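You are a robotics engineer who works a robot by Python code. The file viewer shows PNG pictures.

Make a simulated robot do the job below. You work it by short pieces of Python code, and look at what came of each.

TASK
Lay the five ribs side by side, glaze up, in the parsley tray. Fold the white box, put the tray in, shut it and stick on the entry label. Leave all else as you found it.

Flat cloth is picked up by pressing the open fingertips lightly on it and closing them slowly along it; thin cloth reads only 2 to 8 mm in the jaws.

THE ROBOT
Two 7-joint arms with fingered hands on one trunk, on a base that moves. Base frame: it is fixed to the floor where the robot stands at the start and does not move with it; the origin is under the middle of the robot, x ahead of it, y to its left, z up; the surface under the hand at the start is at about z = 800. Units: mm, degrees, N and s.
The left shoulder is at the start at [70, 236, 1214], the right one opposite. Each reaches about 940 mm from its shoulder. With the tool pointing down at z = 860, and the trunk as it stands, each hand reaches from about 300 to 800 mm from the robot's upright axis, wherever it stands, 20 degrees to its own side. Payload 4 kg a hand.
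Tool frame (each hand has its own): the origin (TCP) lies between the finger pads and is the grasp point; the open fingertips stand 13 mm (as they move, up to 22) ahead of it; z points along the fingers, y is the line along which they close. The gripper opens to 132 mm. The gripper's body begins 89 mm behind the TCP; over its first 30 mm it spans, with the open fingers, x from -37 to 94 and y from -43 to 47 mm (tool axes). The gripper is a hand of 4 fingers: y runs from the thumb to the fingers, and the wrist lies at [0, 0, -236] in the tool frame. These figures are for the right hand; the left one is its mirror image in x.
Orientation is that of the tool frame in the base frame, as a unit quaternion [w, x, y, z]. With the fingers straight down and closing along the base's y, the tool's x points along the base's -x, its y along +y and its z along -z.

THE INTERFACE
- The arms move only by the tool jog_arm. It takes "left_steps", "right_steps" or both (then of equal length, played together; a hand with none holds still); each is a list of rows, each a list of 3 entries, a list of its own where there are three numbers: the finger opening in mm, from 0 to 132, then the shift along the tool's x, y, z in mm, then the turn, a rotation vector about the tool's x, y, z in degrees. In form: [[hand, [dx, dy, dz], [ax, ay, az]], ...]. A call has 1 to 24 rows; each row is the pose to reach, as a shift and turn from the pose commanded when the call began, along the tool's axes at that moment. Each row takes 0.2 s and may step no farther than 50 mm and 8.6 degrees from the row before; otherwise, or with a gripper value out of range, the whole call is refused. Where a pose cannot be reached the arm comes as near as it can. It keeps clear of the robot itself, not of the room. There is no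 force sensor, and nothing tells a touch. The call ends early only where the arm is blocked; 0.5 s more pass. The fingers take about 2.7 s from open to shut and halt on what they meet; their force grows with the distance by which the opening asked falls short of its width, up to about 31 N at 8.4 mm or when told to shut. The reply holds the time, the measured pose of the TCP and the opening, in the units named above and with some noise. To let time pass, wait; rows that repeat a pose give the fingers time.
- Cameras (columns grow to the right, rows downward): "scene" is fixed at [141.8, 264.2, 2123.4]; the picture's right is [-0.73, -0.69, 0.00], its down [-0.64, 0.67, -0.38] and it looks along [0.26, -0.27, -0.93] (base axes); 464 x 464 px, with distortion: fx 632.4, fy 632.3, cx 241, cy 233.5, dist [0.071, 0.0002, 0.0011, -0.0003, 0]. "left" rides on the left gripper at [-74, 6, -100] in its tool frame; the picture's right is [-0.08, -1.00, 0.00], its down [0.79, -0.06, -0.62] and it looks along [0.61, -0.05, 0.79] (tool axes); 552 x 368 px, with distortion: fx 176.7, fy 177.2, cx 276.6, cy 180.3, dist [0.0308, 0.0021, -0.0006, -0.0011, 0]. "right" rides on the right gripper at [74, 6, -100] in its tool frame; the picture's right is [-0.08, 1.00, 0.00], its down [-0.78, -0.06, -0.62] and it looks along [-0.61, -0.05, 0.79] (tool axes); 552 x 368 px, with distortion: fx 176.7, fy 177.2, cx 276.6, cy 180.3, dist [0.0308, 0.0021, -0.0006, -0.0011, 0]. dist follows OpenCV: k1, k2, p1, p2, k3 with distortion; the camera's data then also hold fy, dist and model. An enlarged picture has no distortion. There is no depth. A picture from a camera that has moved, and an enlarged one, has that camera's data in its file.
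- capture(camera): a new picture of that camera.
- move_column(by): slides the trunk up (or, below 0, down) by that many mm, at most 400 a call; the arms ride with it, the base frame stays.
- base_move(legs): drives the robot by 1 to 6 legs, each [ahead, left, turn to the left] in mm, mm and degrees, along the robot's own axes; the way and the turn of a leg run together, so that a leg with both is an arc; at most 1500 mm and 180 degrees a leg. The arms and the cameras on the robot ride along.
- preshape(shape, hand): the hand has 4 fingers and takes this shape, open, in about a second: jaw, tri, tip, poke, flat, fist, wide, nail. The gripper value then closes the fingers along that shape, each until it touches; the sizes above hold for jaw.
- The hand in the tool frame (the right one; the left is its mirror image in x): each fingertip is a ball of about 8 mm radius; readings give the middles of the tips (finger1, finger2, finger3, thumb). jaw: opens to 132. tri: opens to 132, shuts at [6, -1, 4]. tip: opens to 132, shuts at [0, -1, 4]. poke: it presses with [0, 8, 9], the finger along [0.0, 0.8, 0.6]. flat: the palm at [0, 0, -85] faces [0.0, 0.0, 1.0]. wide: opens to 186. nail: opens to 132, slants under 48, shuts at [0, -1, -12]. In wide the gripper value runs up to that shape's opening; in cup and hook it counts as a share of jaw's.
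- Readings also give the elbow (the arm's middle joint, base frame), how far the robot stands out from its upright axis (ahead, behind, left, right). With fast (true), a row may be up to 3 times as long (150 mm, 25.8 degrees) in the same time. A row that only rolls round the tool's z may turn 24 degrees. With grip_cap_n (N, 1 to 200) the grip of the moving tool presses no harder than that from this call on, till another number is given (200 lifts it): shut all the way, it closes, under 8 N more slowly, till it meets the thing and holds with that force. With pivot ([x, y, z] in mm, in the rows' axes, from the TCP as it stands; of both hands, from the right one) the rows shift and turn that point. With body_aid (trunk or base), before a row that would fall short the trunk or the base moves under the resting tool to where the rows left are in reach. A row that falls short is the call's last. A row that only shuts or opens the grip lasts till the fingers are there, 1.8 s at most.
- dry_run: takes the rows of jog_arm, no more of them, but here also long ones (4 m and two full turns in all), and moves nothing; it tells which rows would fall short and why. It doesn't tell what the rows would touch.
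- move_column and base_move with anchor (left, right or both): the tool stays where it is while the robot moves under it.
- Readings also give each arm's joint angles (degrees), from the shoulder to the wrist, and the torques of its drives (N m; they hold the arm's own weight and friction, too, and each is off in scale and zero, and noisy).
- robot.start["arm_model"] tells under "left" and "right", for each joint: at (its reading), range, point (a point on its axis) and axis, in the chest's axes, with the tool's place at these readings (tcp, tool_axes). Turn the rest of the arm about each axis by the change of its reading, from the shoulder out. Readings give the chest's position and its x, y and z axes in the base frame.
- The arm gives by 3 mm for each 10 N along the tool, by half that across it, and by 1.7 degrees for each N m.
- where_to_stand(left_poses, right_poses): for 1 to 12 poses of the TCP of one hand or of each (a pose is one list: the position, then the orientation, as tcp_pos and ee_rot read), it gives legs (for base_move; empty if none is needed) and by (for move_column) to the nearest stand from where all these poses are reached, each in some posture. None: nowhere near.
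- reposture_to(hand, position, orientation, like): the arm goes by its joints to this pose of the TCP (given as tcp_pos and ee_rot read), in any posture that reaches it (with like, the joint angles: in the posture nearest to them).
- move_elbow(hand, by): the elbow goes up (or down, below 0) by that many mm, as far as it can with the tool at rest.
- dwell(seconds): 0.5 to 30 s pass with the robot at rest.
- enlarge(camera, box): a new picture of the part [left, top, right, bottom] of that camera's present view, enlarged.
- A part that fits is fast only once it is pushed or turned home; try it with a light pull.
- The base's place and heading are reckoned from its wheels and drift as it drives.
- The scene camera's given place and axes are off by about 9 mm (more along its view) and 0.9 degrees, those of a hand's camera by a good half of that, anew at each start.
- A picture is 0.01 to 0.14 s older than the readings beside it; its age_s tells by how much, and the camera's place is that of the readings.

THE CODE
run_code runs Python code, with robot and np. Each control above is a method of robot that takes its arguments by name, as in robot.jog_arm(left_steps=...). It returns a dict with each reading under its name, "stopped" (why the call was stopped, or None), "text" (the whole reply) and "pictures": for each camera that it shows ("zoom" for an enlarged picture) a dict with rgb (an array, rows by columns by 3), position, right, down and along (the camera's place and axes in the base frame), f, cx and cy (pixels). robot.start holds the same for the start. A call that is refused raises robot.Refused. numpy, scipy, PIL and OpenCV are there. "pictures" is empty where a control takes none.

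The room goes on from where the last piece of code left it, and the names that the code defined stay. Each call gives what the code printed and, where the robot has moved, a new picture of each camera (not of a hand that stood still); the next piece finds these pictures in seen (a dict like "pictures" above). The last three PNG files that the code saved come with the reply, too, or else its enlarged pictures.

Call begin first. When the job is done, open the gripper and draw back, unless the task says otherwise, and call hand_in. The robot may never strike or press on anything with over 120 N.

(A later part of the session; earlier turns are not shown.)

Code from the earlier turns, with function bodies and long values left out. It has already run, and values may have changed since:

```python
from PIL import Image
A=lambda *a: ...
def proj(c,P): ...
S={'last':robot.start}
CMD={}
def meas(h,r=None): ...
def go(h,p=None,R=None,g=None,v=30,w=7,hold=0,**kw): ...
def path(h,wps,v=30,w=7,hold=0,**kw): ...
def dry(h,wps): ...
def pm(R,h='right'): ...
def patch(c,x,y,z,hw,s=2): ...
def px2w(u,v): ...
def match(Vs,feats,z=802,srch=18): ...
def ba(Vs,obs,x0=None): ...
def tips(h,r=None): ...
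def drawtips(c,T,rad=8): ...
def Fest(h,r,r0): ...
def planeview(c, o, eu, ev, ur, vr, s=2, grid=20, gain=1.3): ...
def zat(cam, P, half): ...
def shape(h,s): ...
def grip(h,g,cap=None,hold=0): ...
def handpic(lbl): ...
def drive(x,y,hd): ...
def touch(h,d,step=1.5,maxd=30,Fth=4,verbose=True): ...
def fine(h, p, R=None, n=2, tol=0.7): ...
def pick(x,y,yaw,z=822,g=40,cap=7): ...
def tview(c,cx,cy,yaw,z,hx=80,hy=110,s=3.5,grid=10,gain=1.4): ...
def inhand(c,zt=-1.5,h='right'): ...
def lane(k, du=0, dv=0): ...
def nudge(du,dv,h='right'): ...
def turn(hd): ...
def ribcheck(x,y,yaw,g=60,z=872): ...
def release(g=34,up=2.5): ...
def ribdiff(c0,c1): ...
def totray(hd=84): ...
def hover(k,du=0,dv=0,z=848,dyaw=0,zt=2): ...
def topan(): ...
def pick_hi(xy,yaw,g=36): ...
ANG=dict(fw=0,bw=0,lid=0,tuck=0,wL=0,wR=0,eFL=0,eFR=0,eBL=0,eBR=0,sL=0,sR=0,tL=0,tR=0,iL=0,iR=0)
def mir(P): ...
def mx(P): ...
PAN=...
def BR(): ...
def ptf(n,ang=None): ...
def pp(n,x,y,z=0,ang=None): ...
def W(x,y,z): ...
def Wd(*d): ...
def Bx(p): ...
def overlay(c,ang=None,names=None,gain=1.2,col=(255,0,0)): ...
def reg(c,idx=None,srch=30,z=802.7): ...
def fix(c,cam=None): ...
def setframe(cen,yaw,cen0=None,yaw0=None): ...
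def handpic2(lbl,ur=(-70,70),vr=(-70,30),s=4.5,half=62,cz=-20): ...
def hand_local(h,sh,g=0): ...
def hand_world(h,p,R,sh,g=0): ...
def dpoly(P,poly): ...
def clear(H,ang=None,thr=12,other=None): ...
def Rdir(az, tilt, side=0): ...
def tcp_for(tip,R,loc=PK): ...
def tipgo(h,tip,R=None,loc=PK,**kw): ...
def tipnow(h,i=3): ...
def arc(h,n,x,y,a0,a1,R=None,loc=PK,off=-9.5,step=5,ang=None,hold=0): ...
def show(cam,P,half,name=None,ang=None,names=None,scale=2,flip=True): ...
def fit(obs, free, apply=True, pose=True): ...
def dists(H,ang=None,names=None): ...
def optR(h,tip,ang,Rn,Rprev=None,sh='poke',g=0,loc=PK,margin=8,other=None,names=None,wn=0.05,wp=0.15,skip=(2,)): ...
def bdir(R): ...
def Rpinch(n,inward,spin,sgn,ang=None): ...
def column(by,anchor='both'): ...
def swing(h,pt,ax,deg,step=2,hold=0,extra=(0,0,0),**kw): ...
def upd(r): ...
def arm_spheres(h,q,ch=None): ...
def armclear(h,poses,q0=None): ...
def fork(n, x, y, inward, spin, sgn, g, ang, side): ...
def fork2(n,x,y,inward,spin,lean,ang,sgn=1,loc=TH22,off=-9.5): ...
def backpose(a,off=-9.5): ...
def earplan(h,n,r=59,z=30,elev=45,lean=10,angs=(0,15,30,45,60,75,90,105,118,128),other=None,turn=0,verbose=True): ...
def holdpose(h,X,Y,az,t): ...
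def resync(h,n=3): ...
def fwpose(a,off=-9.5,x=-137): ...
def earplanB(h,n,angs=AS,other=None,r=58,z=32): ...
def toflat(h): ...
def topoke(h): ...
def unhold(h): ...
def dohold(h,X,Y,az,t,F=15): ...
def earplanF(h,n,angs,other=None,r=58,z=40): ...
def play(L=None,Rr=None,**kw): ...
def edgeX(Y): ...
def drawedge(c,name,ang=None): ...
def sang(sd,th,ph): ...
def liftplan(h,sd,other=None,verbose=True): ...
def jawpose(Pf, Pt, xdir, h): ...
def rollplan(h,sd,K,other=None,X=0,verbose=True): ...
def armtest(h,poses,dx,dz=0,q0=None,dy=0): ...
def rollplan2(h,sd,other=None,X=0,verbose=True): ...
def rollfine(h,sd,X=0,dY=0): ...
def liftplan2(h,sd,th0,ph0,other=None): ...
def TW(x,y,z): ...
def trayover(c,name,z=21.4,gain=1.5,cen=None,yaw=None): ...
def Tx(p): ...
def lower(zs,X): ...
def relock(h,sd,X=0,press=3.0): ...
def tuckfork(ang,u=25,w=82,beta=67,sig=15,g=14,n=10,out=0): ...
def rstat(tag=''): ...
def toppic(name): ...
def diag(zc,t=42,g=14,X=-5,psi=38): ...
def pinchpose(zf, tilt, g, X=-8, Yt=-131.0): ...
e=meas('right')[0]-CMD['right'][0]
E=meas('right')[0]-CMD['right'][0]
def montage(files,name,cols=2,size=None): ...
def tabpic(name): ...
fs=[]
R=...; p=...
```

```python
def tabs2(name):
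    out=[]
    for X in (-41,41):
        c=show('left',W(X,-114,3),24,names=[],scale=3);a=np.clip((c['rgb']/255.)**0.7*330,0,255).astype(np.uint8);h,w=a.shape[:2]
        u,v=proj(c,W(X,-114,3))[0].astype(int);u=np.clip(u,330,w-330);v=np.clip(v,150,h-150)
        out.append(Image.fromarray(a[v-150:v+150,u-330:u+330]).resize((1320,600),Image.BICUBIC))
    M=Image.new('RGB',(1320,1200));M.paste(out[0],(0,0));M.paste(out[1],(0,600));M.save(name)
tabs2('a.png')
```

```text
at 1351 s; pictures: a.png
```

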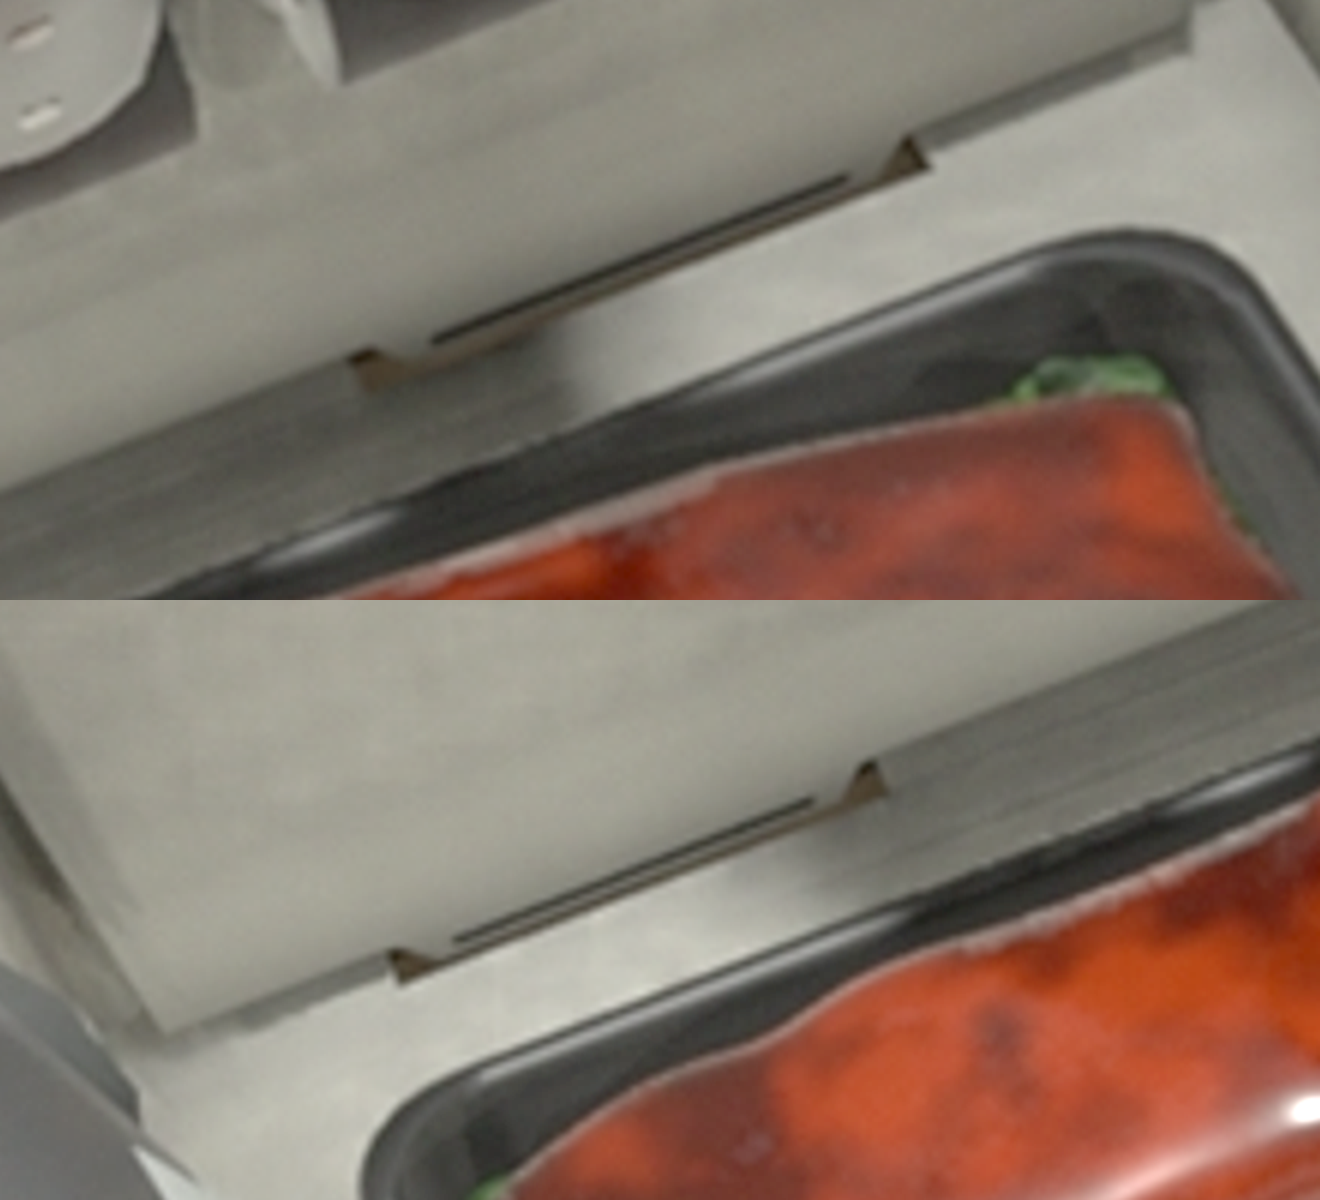

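```python
def tabcrop(X=-41):
    c=show('left',W(X,-114,3),24,names=[],scale=3);a=np.clip((c['rgb']/255.)**0.7*330,0,255).astype(np.uint8);h,w=a.shape[:2]
    u,v=proj(c,W(X-18,-114,3))[0].astype(int);u=np.clip(u,200,w-200);v=np.clip(v,100,h-100)
    return Image.fromarray(a[v-100:v+100,u-200:u+200]).resize((700,350),Image.BICUBIC)
def mont(Is,name,cols=2):
    w,h=Is[0].size;rows=(len(Is)+cols-1)//cols;M=Image.new('RGB',(w*cols,h*rows))
    for k,i in enumerate(Is): M.paste(i,((k%cols)*w,(k//cols)*h))
    M.save(name)
Is=[tabcrop()]
for tilt,zf in [(1,46),(-1,44),(-2,42)]:
    p,R=pinchpose(zf,tilt,10);go('right',p-E,R,g=5,hold=2);rstat(tilt);Is.append(tabcrop())
mont(Is,'m.png');c=toppic('a.png')
```

```text
1 8.7 d 21.8 [[-7.9, -106.8, 49.2], [-7.9, -128.6, 49.4]] [ 1.  -0.4  3.7] [-3.8 -1.1  8.5]
-1 9.1 d 21.4 [[-6.9, -107.0, 49.2], [-7.6, -128.3, 49.8]] [ 1.4 -0.3  5.4] [-3.7 -0.7 10.1]
-2 9.1 d 22.8 [[-6.8, -106.6, 48.7], [-7.6, -129.3, 50.1]] [1.6 0.1 6.8] [-6.1 -2.1 15.2]
at 1355 s; pictures: scene, right, m.png, a.png
```

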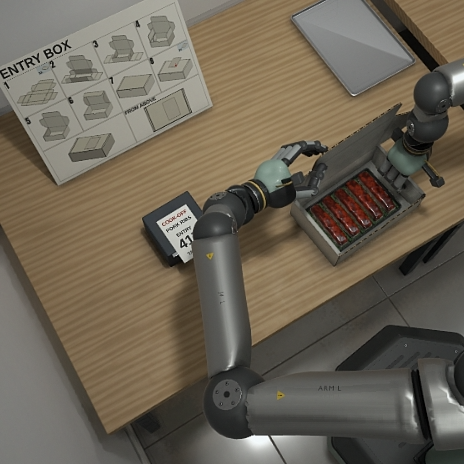

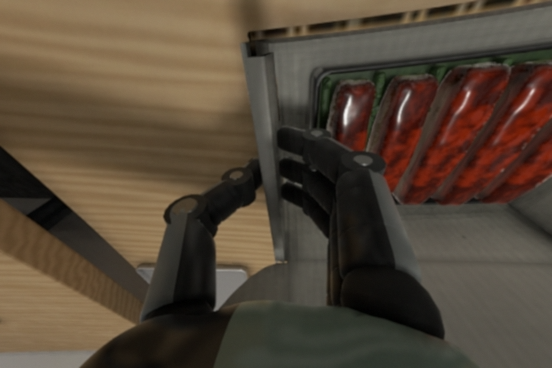

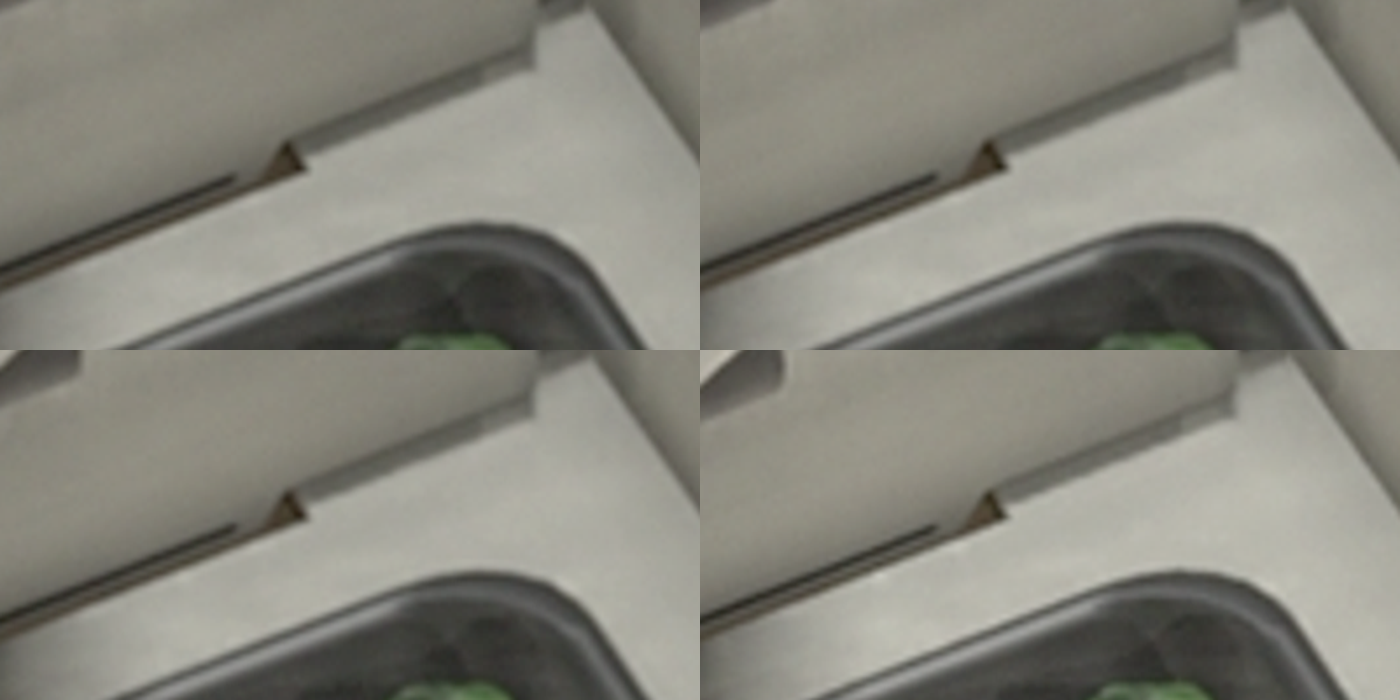

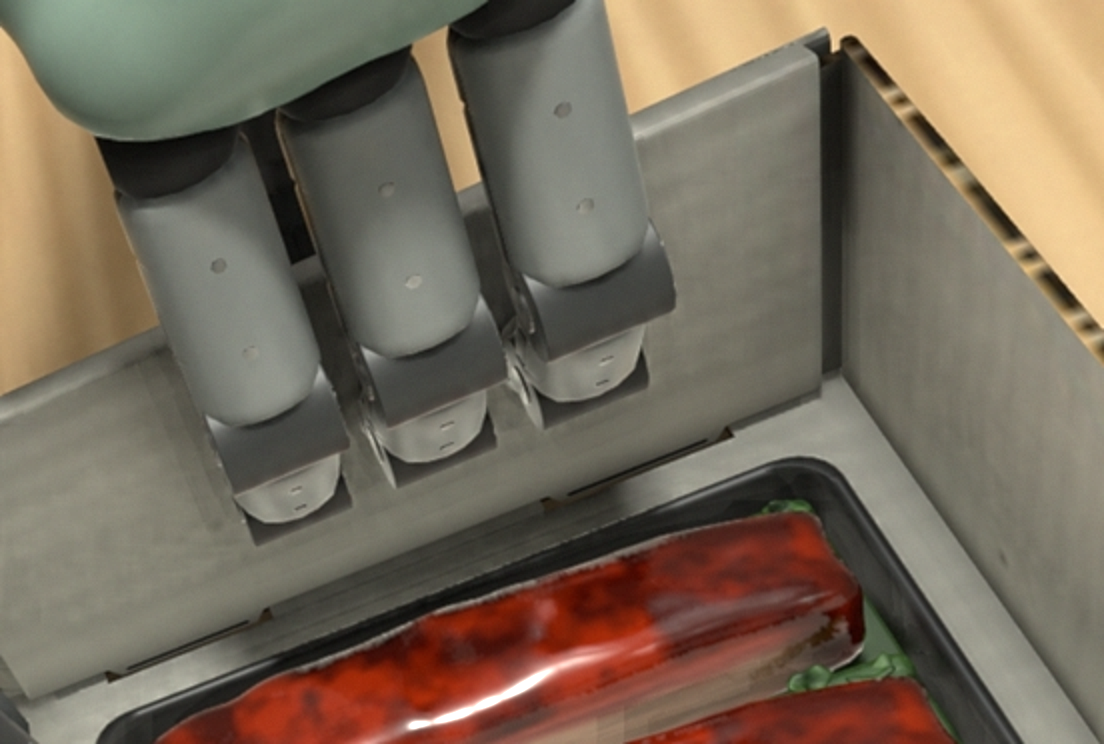

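```python
Is=[]
go('right',CMD['right'][0]+A(0,0,1.5),hold=1)
for g in (8,11,14,20):
    grip('right',g,hold=2);rstat(g);Is.append(tabcrop())
mont(Is,'m.png');c=toppic('a.png')
```

```text
8 8.7 d 24.7 [[-8.0, -104.9, 45.7], [-7.0, -129.6, 49.2]] [1.3 1.8 4.2] [-2.7 -0.3  5.5]
11 12.1 d 24.9 [[-7.3, -106.0, 44.7], [-7.0, -130.9, 47.6]] [ 1.8 -0.   2. ] [-3.8 -1.9  4.2]
14 12.3 d 26.8 [[-7.4, -105.0, 44.0], [-6.9, -131.8, 47.6]] [ 1.8 -0.2  2.2] [-4.  -0.   3.9]
20 20.5 d 36.2 [[-8.0, -100.8, 44.7], [-8.9, -137.1, 47.5]] [ 0.2 -1.2  2.8] [-4.3 -2.3  4.5]
at 1361 s; pictures: scene, right, m.png, a.png
```

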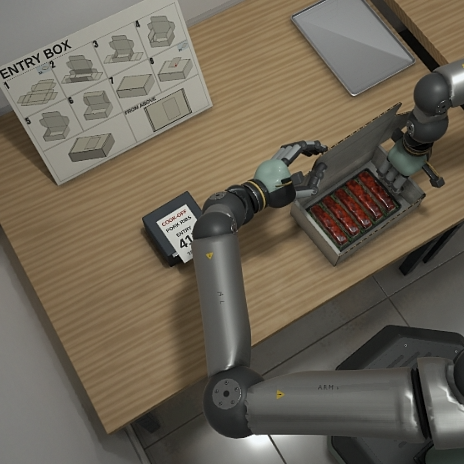

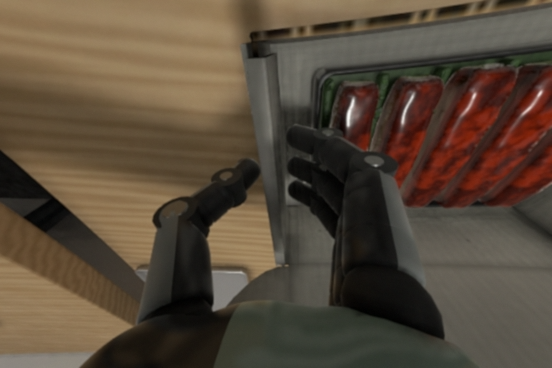

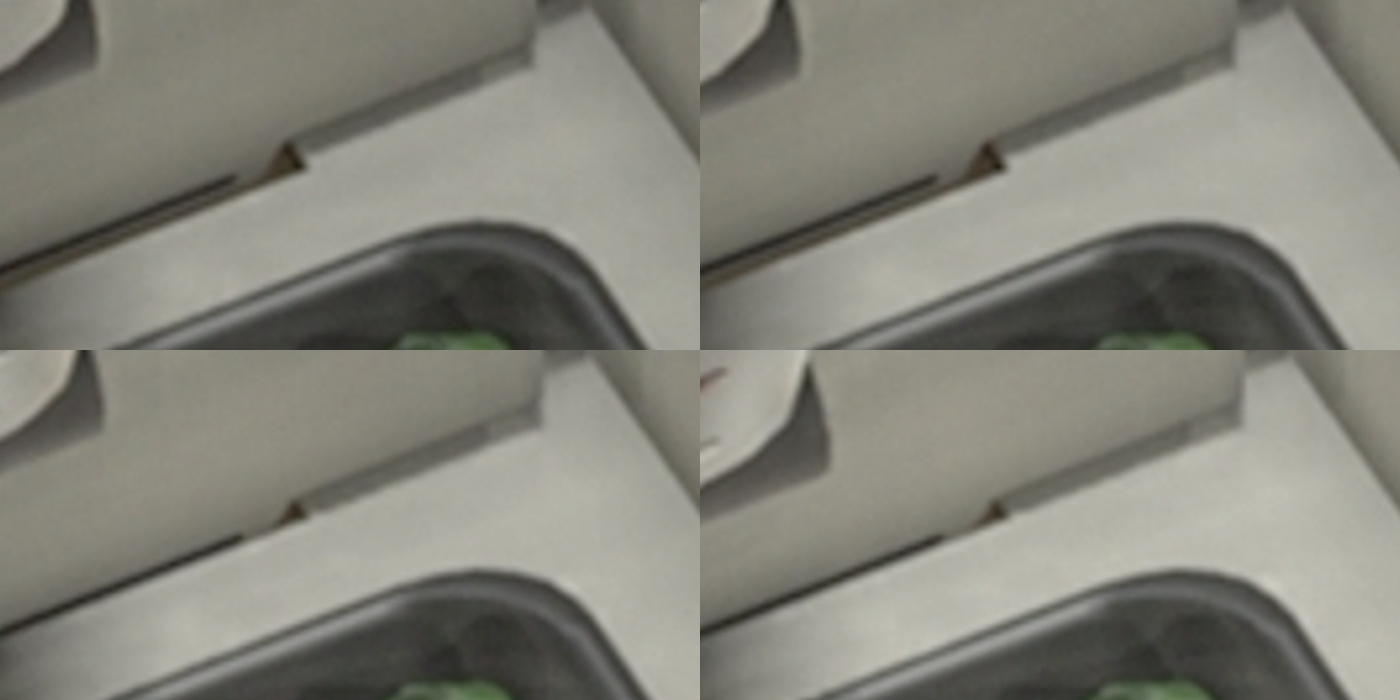

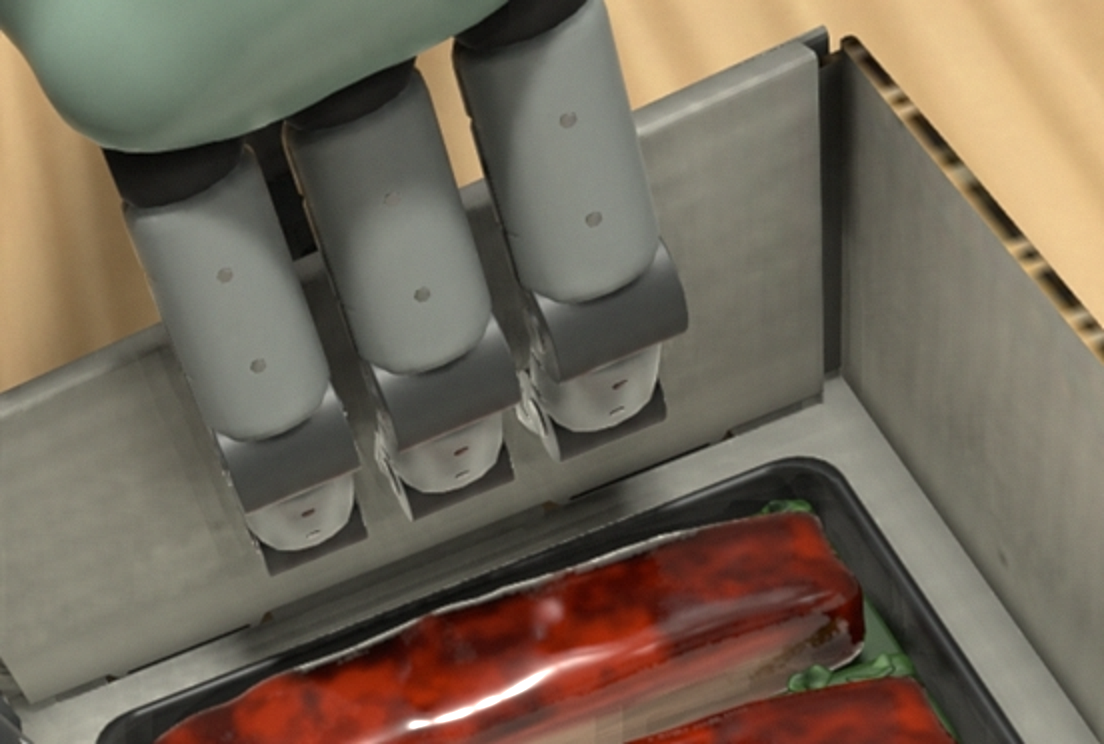

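```python
go('right',CMD['right'][0]+Wd(0,1,0),Rdir(90,0),g=26,hold=2);rstat('26')
go('right',CMD['right'][0]+A(0,0,70),v=12,hold=1);rstat('up')
robot.dwell(seconds=5)
tabs2('b.png');c=toppic('a.png')
```

```text
26 26.6 d 42.1 [[-8.1, -97.4, 43.3], [-8.6, -139.4, 46.1]] [ 0.5 -0.5  2. ] [-3.7 -1.4  4.2]
up 26.6 d 42.1 [[-8.4, -97.9, 113.3], [-8.9, -140.0, 116.1]] [ 0.1 -1.   2. ] [-5.3 -1.9  3.5]
at 1369 s; pictures: scene, right, b.png, a.png
```

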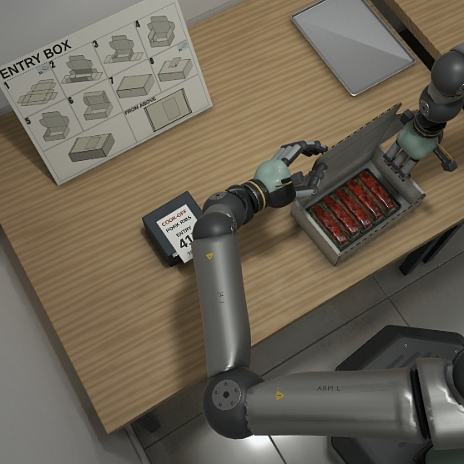

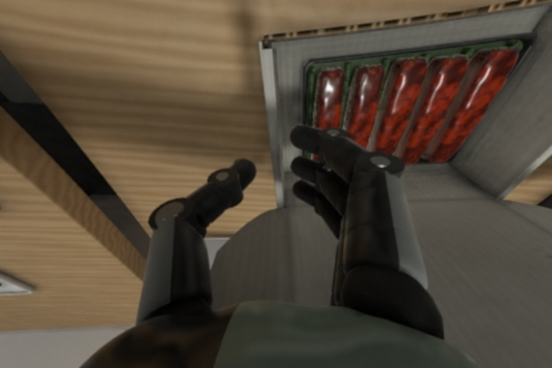

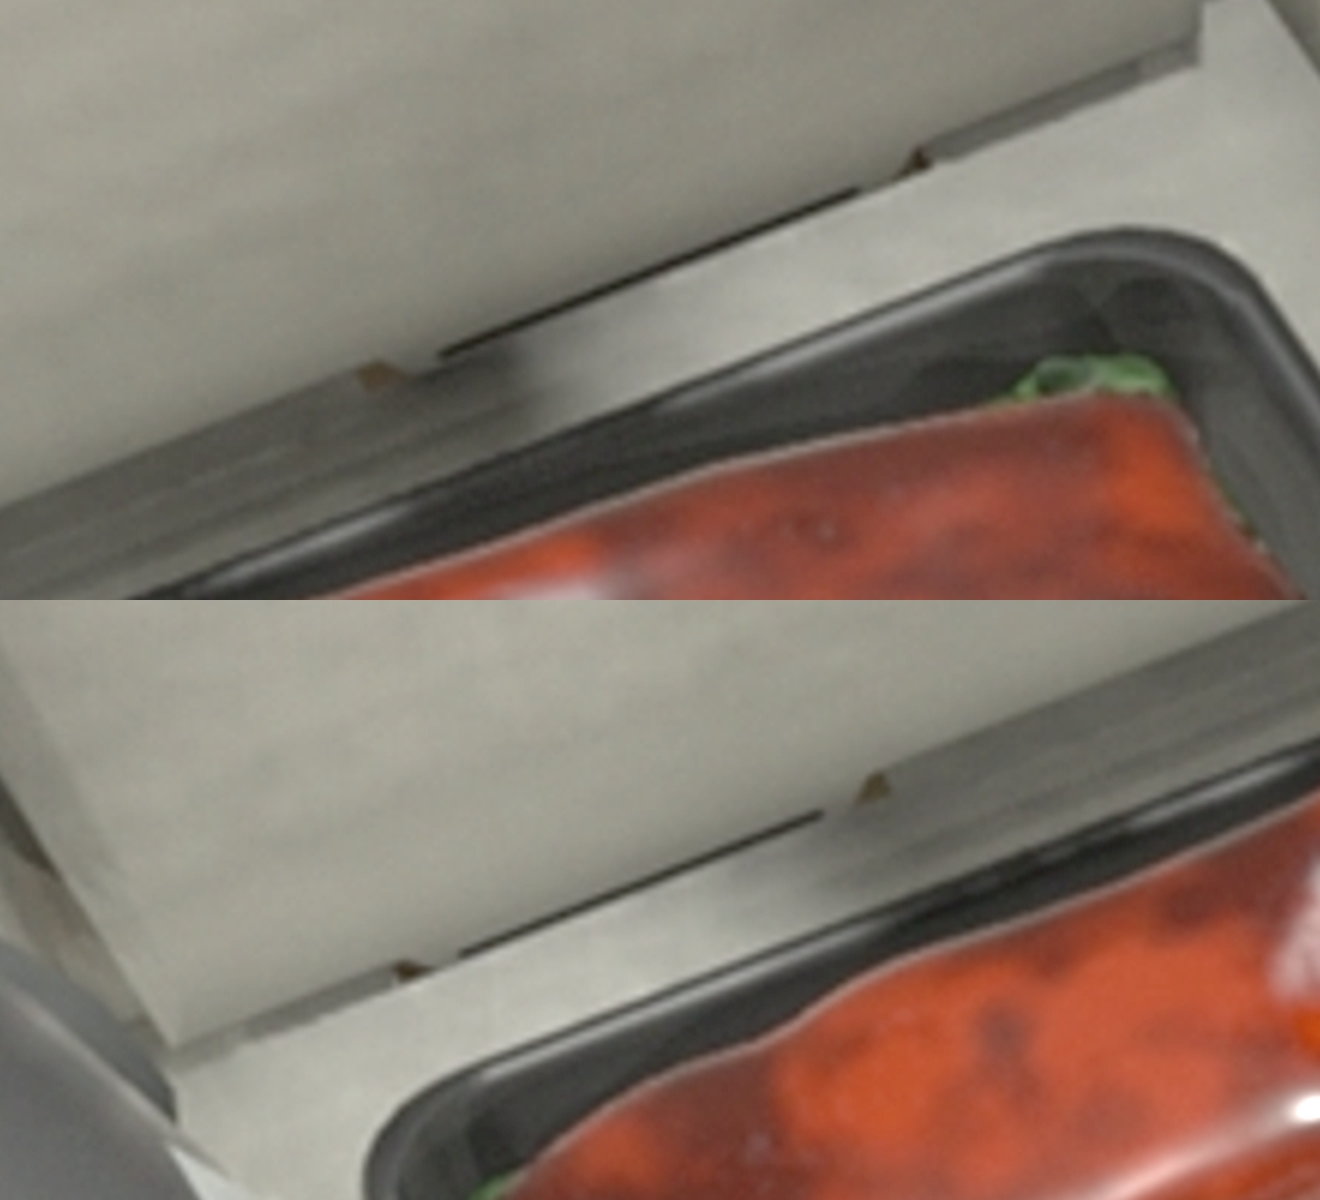

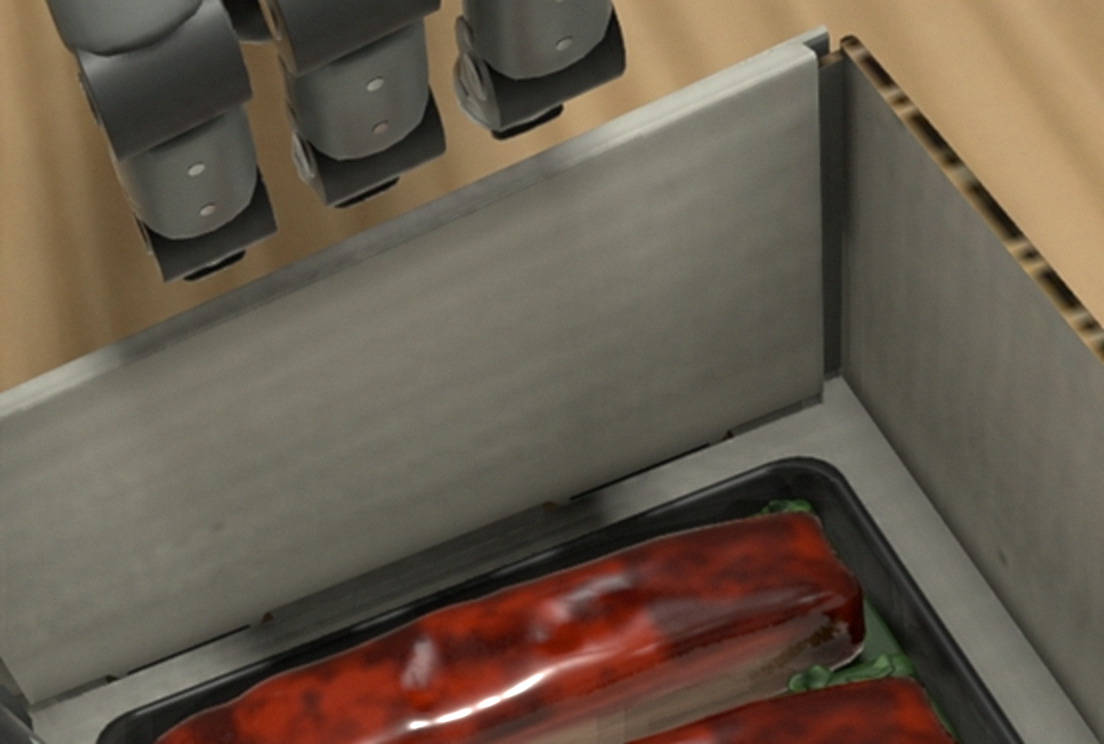

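```python
ANG.update({'tR':88,'iR':91})
for k in PAN: print(k,PAN[k][0],np.round(A(PAN[k][3]),1).tolist() if k in('wL','tuck','lid','fw') else '')
print('edgeX',edgeX(-121),edgeX(0),edgeX(121))
pr=W(-60,-230,170);Rr=Rdir(90,25)
print(armclear('right',[(pr,Rr)]),clear(hand_world('right',pr,Rr,'jaw',26)))
go('right',pr,Rr,v=30,hold=1)
c=show('scene',W(10,0,100),220,'a.png');cS=c
print(Bx(tips('left')).round(1))
p,R=tuckfork({'bw':91.5,'lid':4,'tuck':5});print(Bx(p),Bx(CMD['left'][0]),Bx(meas('left')[0]))
```

```text
base None 
fw base [[-78.5, -118.5], [-149.5, -118.5], [-149.5, 118.5], [-78.5, 118.5]]
bw base 
lid bw [[150.0, -110.5], [302.0, -110.5], [302.0, 110.5], [150.0, 110.5]]
tuck lid [[302.0, -106.0], [348.0, -106.0], [361.0, -99.0], [367.5, -85.0], [367.5, 85.0], [361.0, 99.0], [348.0, 106.0], [302.0, 106.0]]
wL lid [[152.5, 110.5], [154.0, 120.0], [160.0, 132.0], [169.0, 143.0], [182.0, 153.5], [198.0, 164.0], [217.0, 173.5], [273.5, 173.5], [295.0, 110.5]]
wR lid 
eBL bw 
eBR bw 
eFL fw 
eFR fw 
sL base 
sR base 
tL sL 
tR sR 
iL tL 
iR tR 
edgeX -147.83852800034785 -138.38840299861312 -128.93827799687833
['q=[  95.   73. -109.  121.  -58.   10.   50.] e=0 m=23 skewer=129 table2=280 box/table=216'] 
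[[ 67.7  85.9 281.7]
 [ 80.6  90.3 262.7]
 [ 91.9  95.7 244.5]
 [ 52.5  95.9 245.7]]
[ 60.89  83.76 256.15] [ 65.73 100.   253.65] [ 66.72  97.21 256.2 ]
at 1371 s; pictures: scene, right, a.png
```

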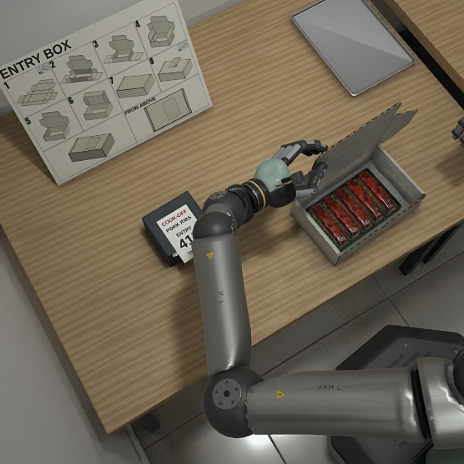

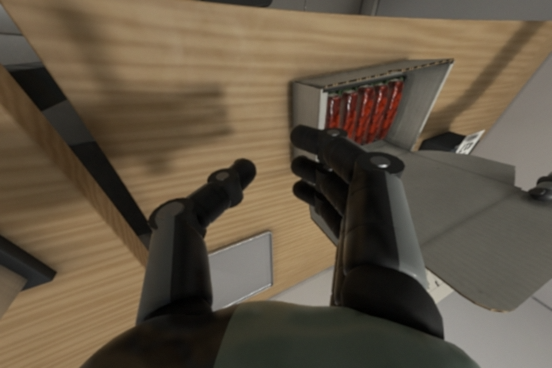

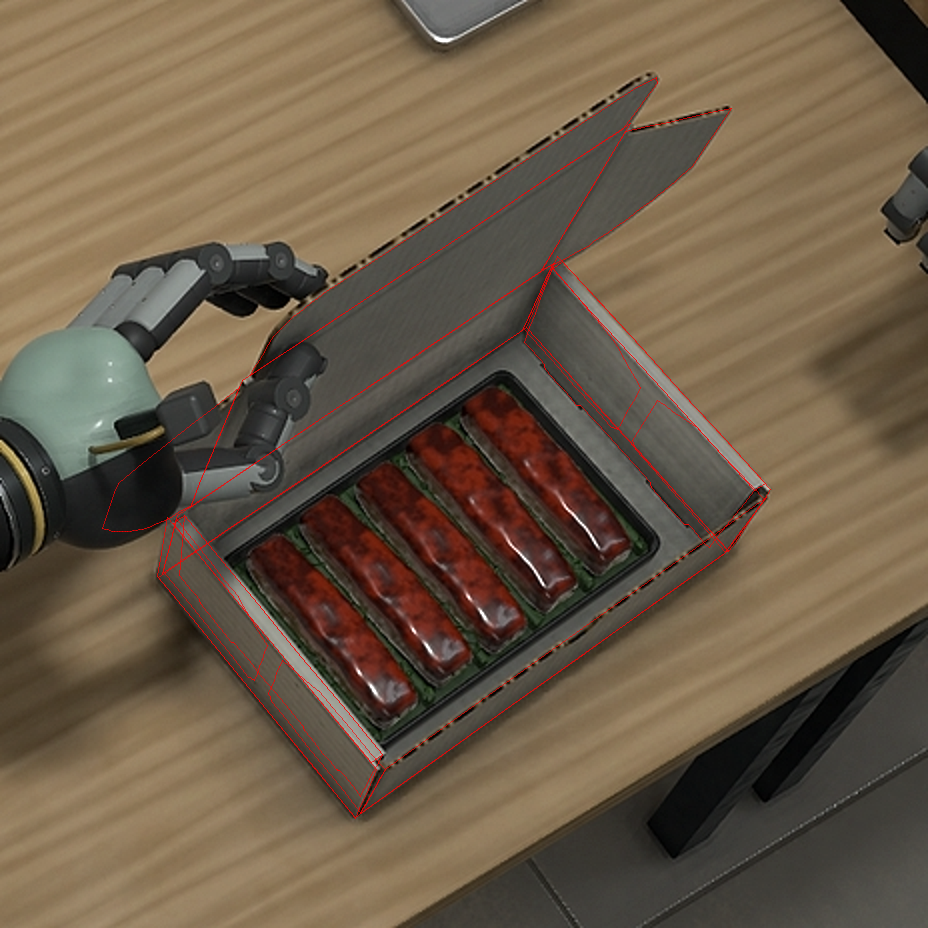

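```python
ANG.update({'bw':91,'lid':3,'tuck':3})
def tang(ph): return {'bw':91,'lid':min(3+(ph-3)*0.85,35),'tuck':ph}
P=[]
for ph in (4,20,40,60,80,100,110):
    a=tang(ph);p,R=tuckfork(a);p=p+A(0,0,-2.5);P.append((p,R))
    print(ph,Bx(p).round(0),clear(hand_world('left',p,R,'jaw',15),a,thr=9,other=hand_world('right',*meas('right'),'jaw',26)))
for s in armclear('left',P):print(s)
print(dry('left',P))
```

```text
4 [ 64.  84. 254.] tuck/ftip:1 tuck/ttip:2 hands ftip-finger:280
20 [ 13.  84. 242.] tuck/ftip:-1 tuck/ttip:3 hands ftip-finger:263
40 [-41.  84. 207.] tuck/ftip:-1 tuck/ttip:4 hands ftip-finger:256
60 [-44.  84. 194.] tuck/ftip:-1 tuck/ttip:4 hands ftip-finger:256
80 [-43.  84. 183.] tuck/ftip:-1 tuck/ttip:3 hands ftip-finger:257
100 [-38.  84. 173.] tuck/ftip:-1 tuck/ttip:3 wL/thumb:8 hands ftip-finger:258
110 [-34.  84. 169.] lid/ttip:8 lid/thumb:5 tuck/ftip:-0 tuck/ttip:3 wL/thumb:1 hands ftip-finger:260
q=[ 58.  51. -72.  91. -34.  40. 105.] e=0 m=50 skewer=745 table2=710 box/table=127
q=[ 50.  60. -73. 107. -18.  31.  81.] e=0 m=37 skewer=745 table2=697 box/table=136
q=[ 39.  64. -80. 111.   1.  31.  40.] e=0 m=33 skewer=752 table2=673 box/table=163
q=[ 37.  61. -83. 107.   9.  36.  20.] e=0 m=37 skewer=752 table2=665 box/table=133
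q=[ 36.  58. -85. 101.  15.  44.   2.] e=0 m=43 skewer=751 table2=661 box/table=102
q=[ 37.  53. -88.  93.  20.  52. -14.] e=0 m=51 skewer=749 table2=659 box/table=74
q=[ 38.  51. -89.  89.  22.  56. -22.] e=0 m=55 skewer=748 table2=659 box/table=64
every row is in reach
left fingertips at the last pose, as now bent (base frame): [[310.0, -277.0, 954.0], [315.0, -272.0, 976.0], [321.0, -268.0, 998.0], [347.0, -274.0, 969.0]]
at 1371 s; pictures: scene
```

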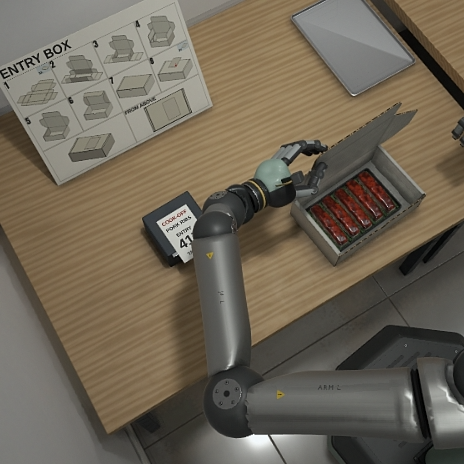

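```python
def tf(ph,g=13):
    p,R=tuckfork(tang(ph));return (p+A(0,0,-2.5),R,g)
p,R,g=tf(4)
go('left',p,R,g=15,v=6,hold=1);r0=S['last']
path('left',[tf(ph) for ph in (8,14,20,27,34,40)],v=12,w=5,hold=2)
print(S['last']['left_opening'],Fest('left',S['last'],r0),meas('left')[0]-CMD['left'][0])
ANG.update(tang(40))
c=show('scene',W(10,0,100),220,'a.png');c=show('right',W(0,-60,170),130,'b.png')
```

```text
12.0 [  9.82 -12.2    0.53] [-1.17 -0.38  2.39]
at 1377 s; pictures: scene, left, a.png, b.png
```

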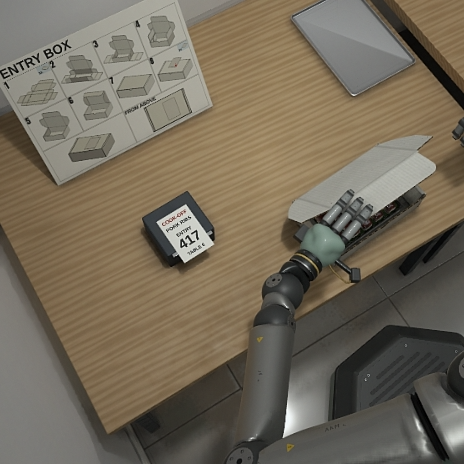

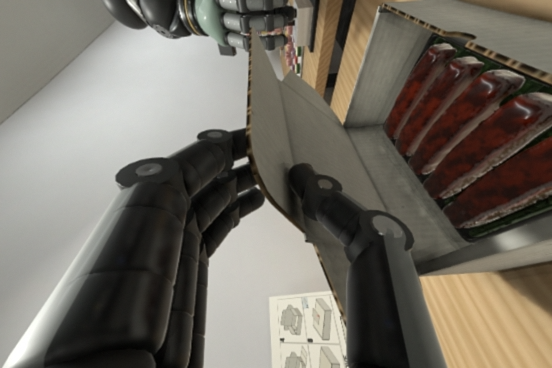

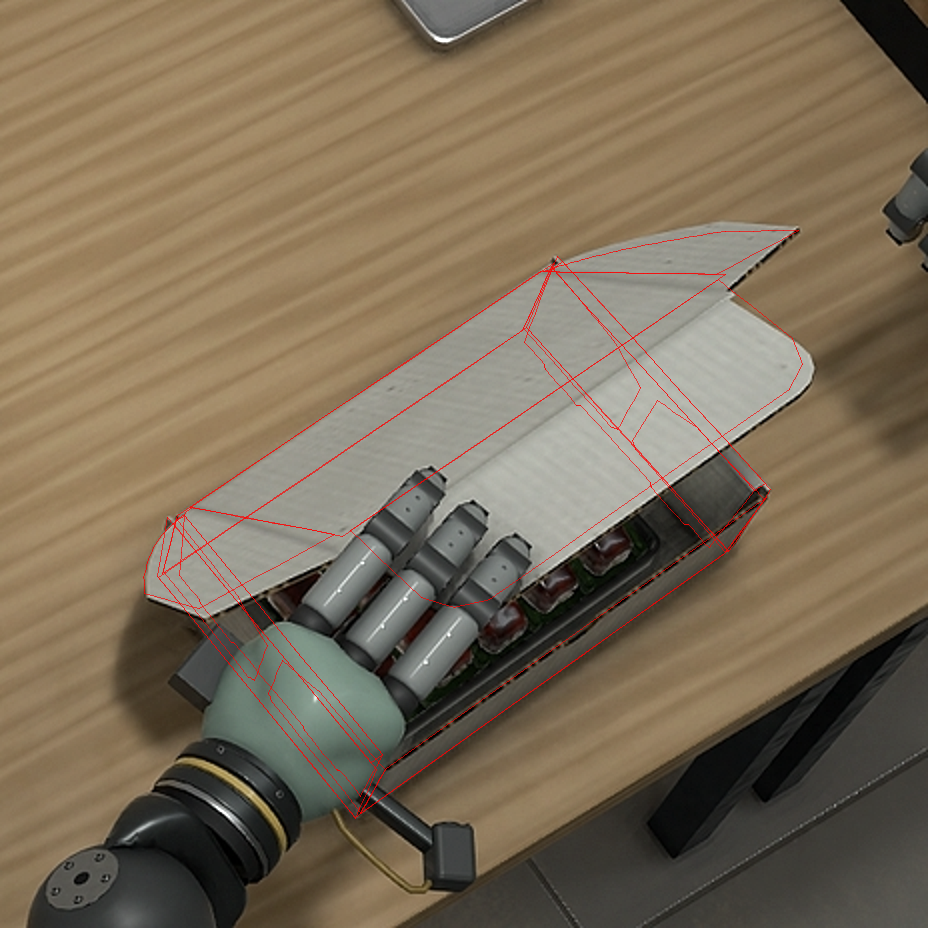

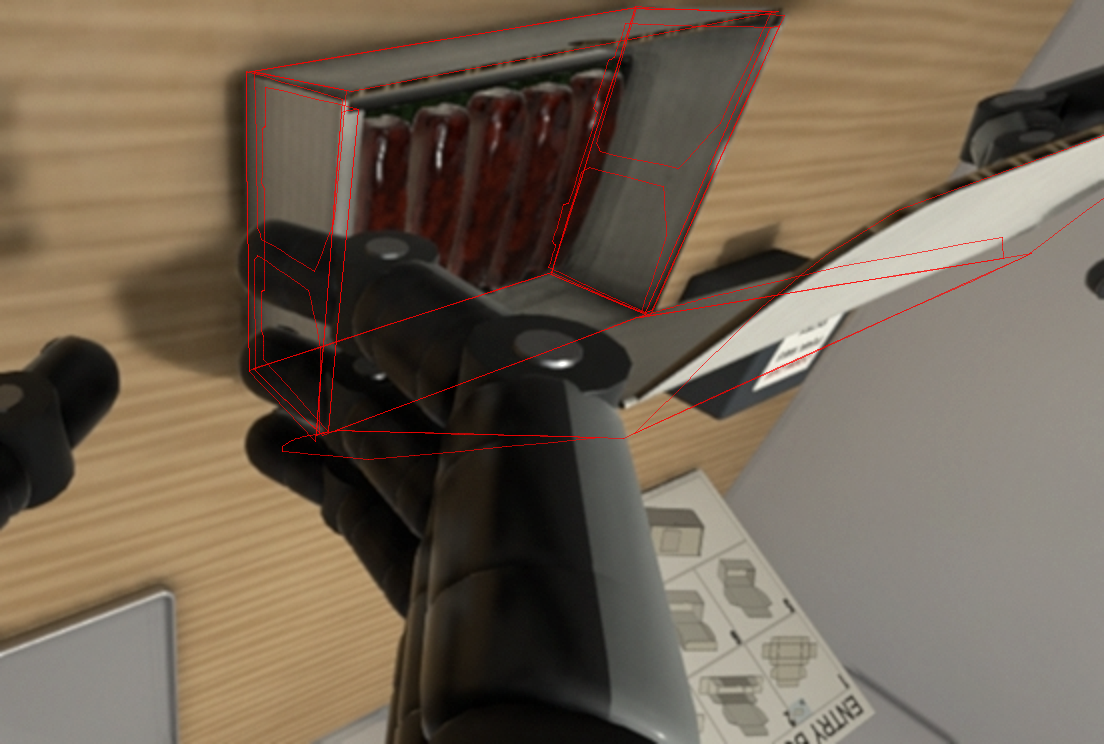

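```python
c=show('scene',W(10,0,100),220)
fit([(c,'tuck',(302,-106),(733,293)),(c,'wR',(273.5,-173.5),(800,231)),(c,'tuck',(361,-99),(814,372)),(c,'tuck',(367.5,-85),(803,393)),(c,'wR',(217,-173.5),(722,223))],['lid','tuck','wR'],pose=False)
T=tips('left');Rn,t=ptf('tuck');print(((T-t)@Rn-A(302,0,0)).round(1))
path('left',[tf(ph) for ph in (46,52,58,64,70)],v=12,w=5,hold=2)
print(S['last']['left_opening'],meas('left')[0]-CMD['left'][0])
ANG.update({'tuck':ANG['tuck']+28})
c=show('scene',W(10,0,100),220,'a.png');cs=c;c=show('right',W(-40,-100,190),90,'b.png')
```

```text
box [ 349.26 -356.1 ] -10.31 {'lid': np.float64(38.8), 'tuck': np.float64(25.8), 'wR': np.float64(4.1)} res [4.5 0.4 0.8 1.4 0.7]
[[ 53.4  69.6 -10.6]
 [ 34.7  76.7 -22. ]
 [ 15.6  82.7 -32.9]
 [ 18.3  80.7   5.3]]
13.0 [-2.26 -1.7   3.8 ]
at 1380 s; pictures: scene, left, a.png, b.png
```

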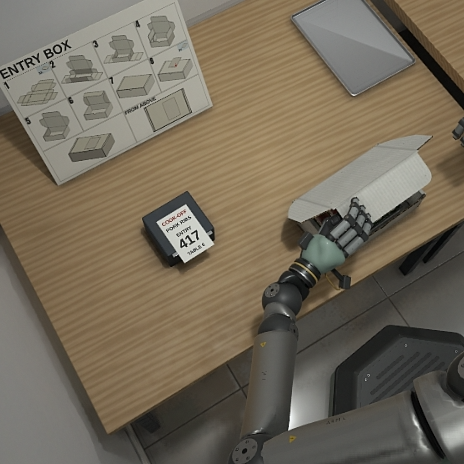

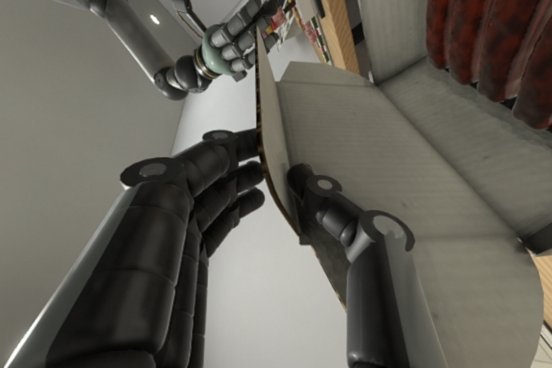

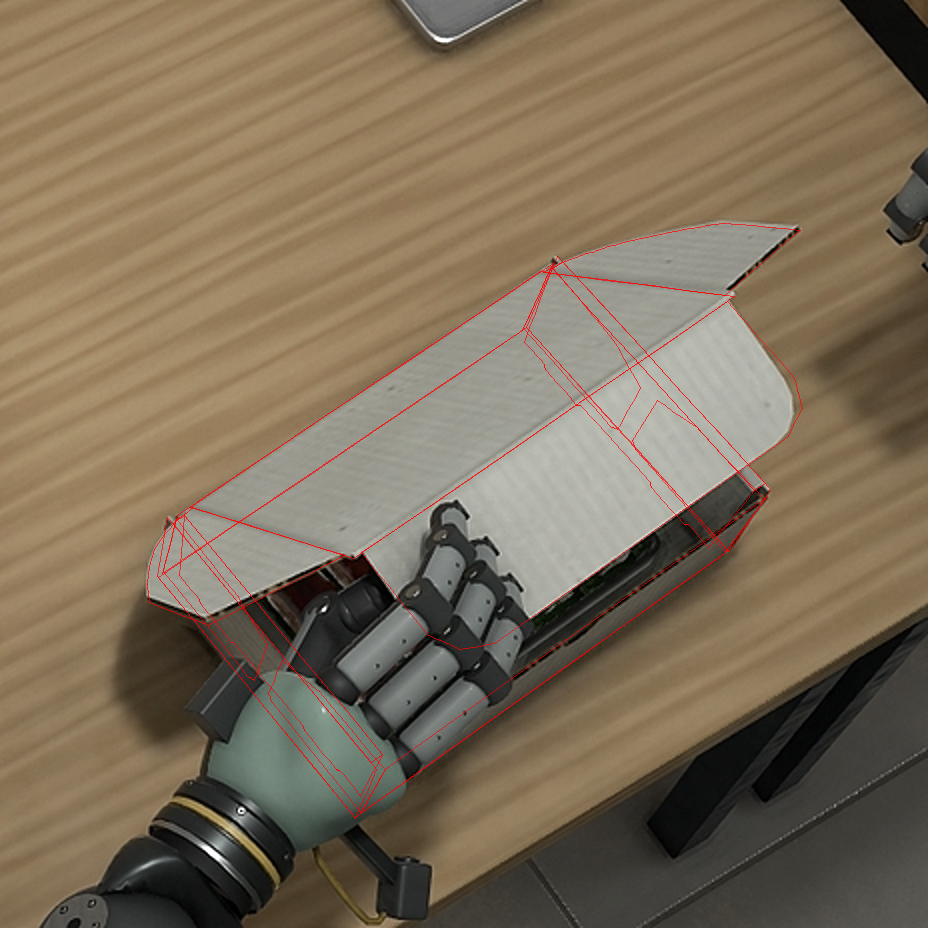

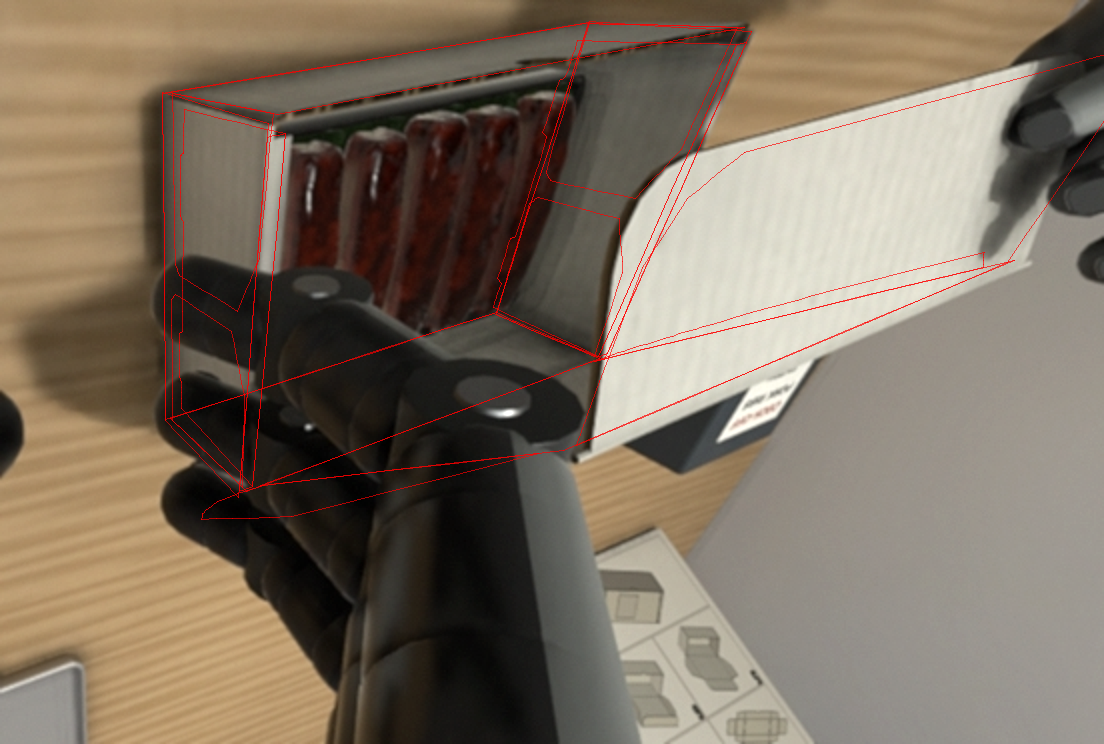

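```python
path('left',[tf(ph) for ph in (76,82,88,94,100)],v=12,w=5,hold=2)
print(S['last']['left_opening'],meas('left')[0]-CMD['left'][0])
ANG.update({'tuck':90,'lid':38})
c=show('scene',W(10,0,100),220,'a.png');cs=c;c=show('right',W(-40,-100,160),90,'b.png');cr=c
```

```text
13.1 [-1.17 -1.95  2.43]
at 1383 s; pictures: scene, left, a.png, b.png
```

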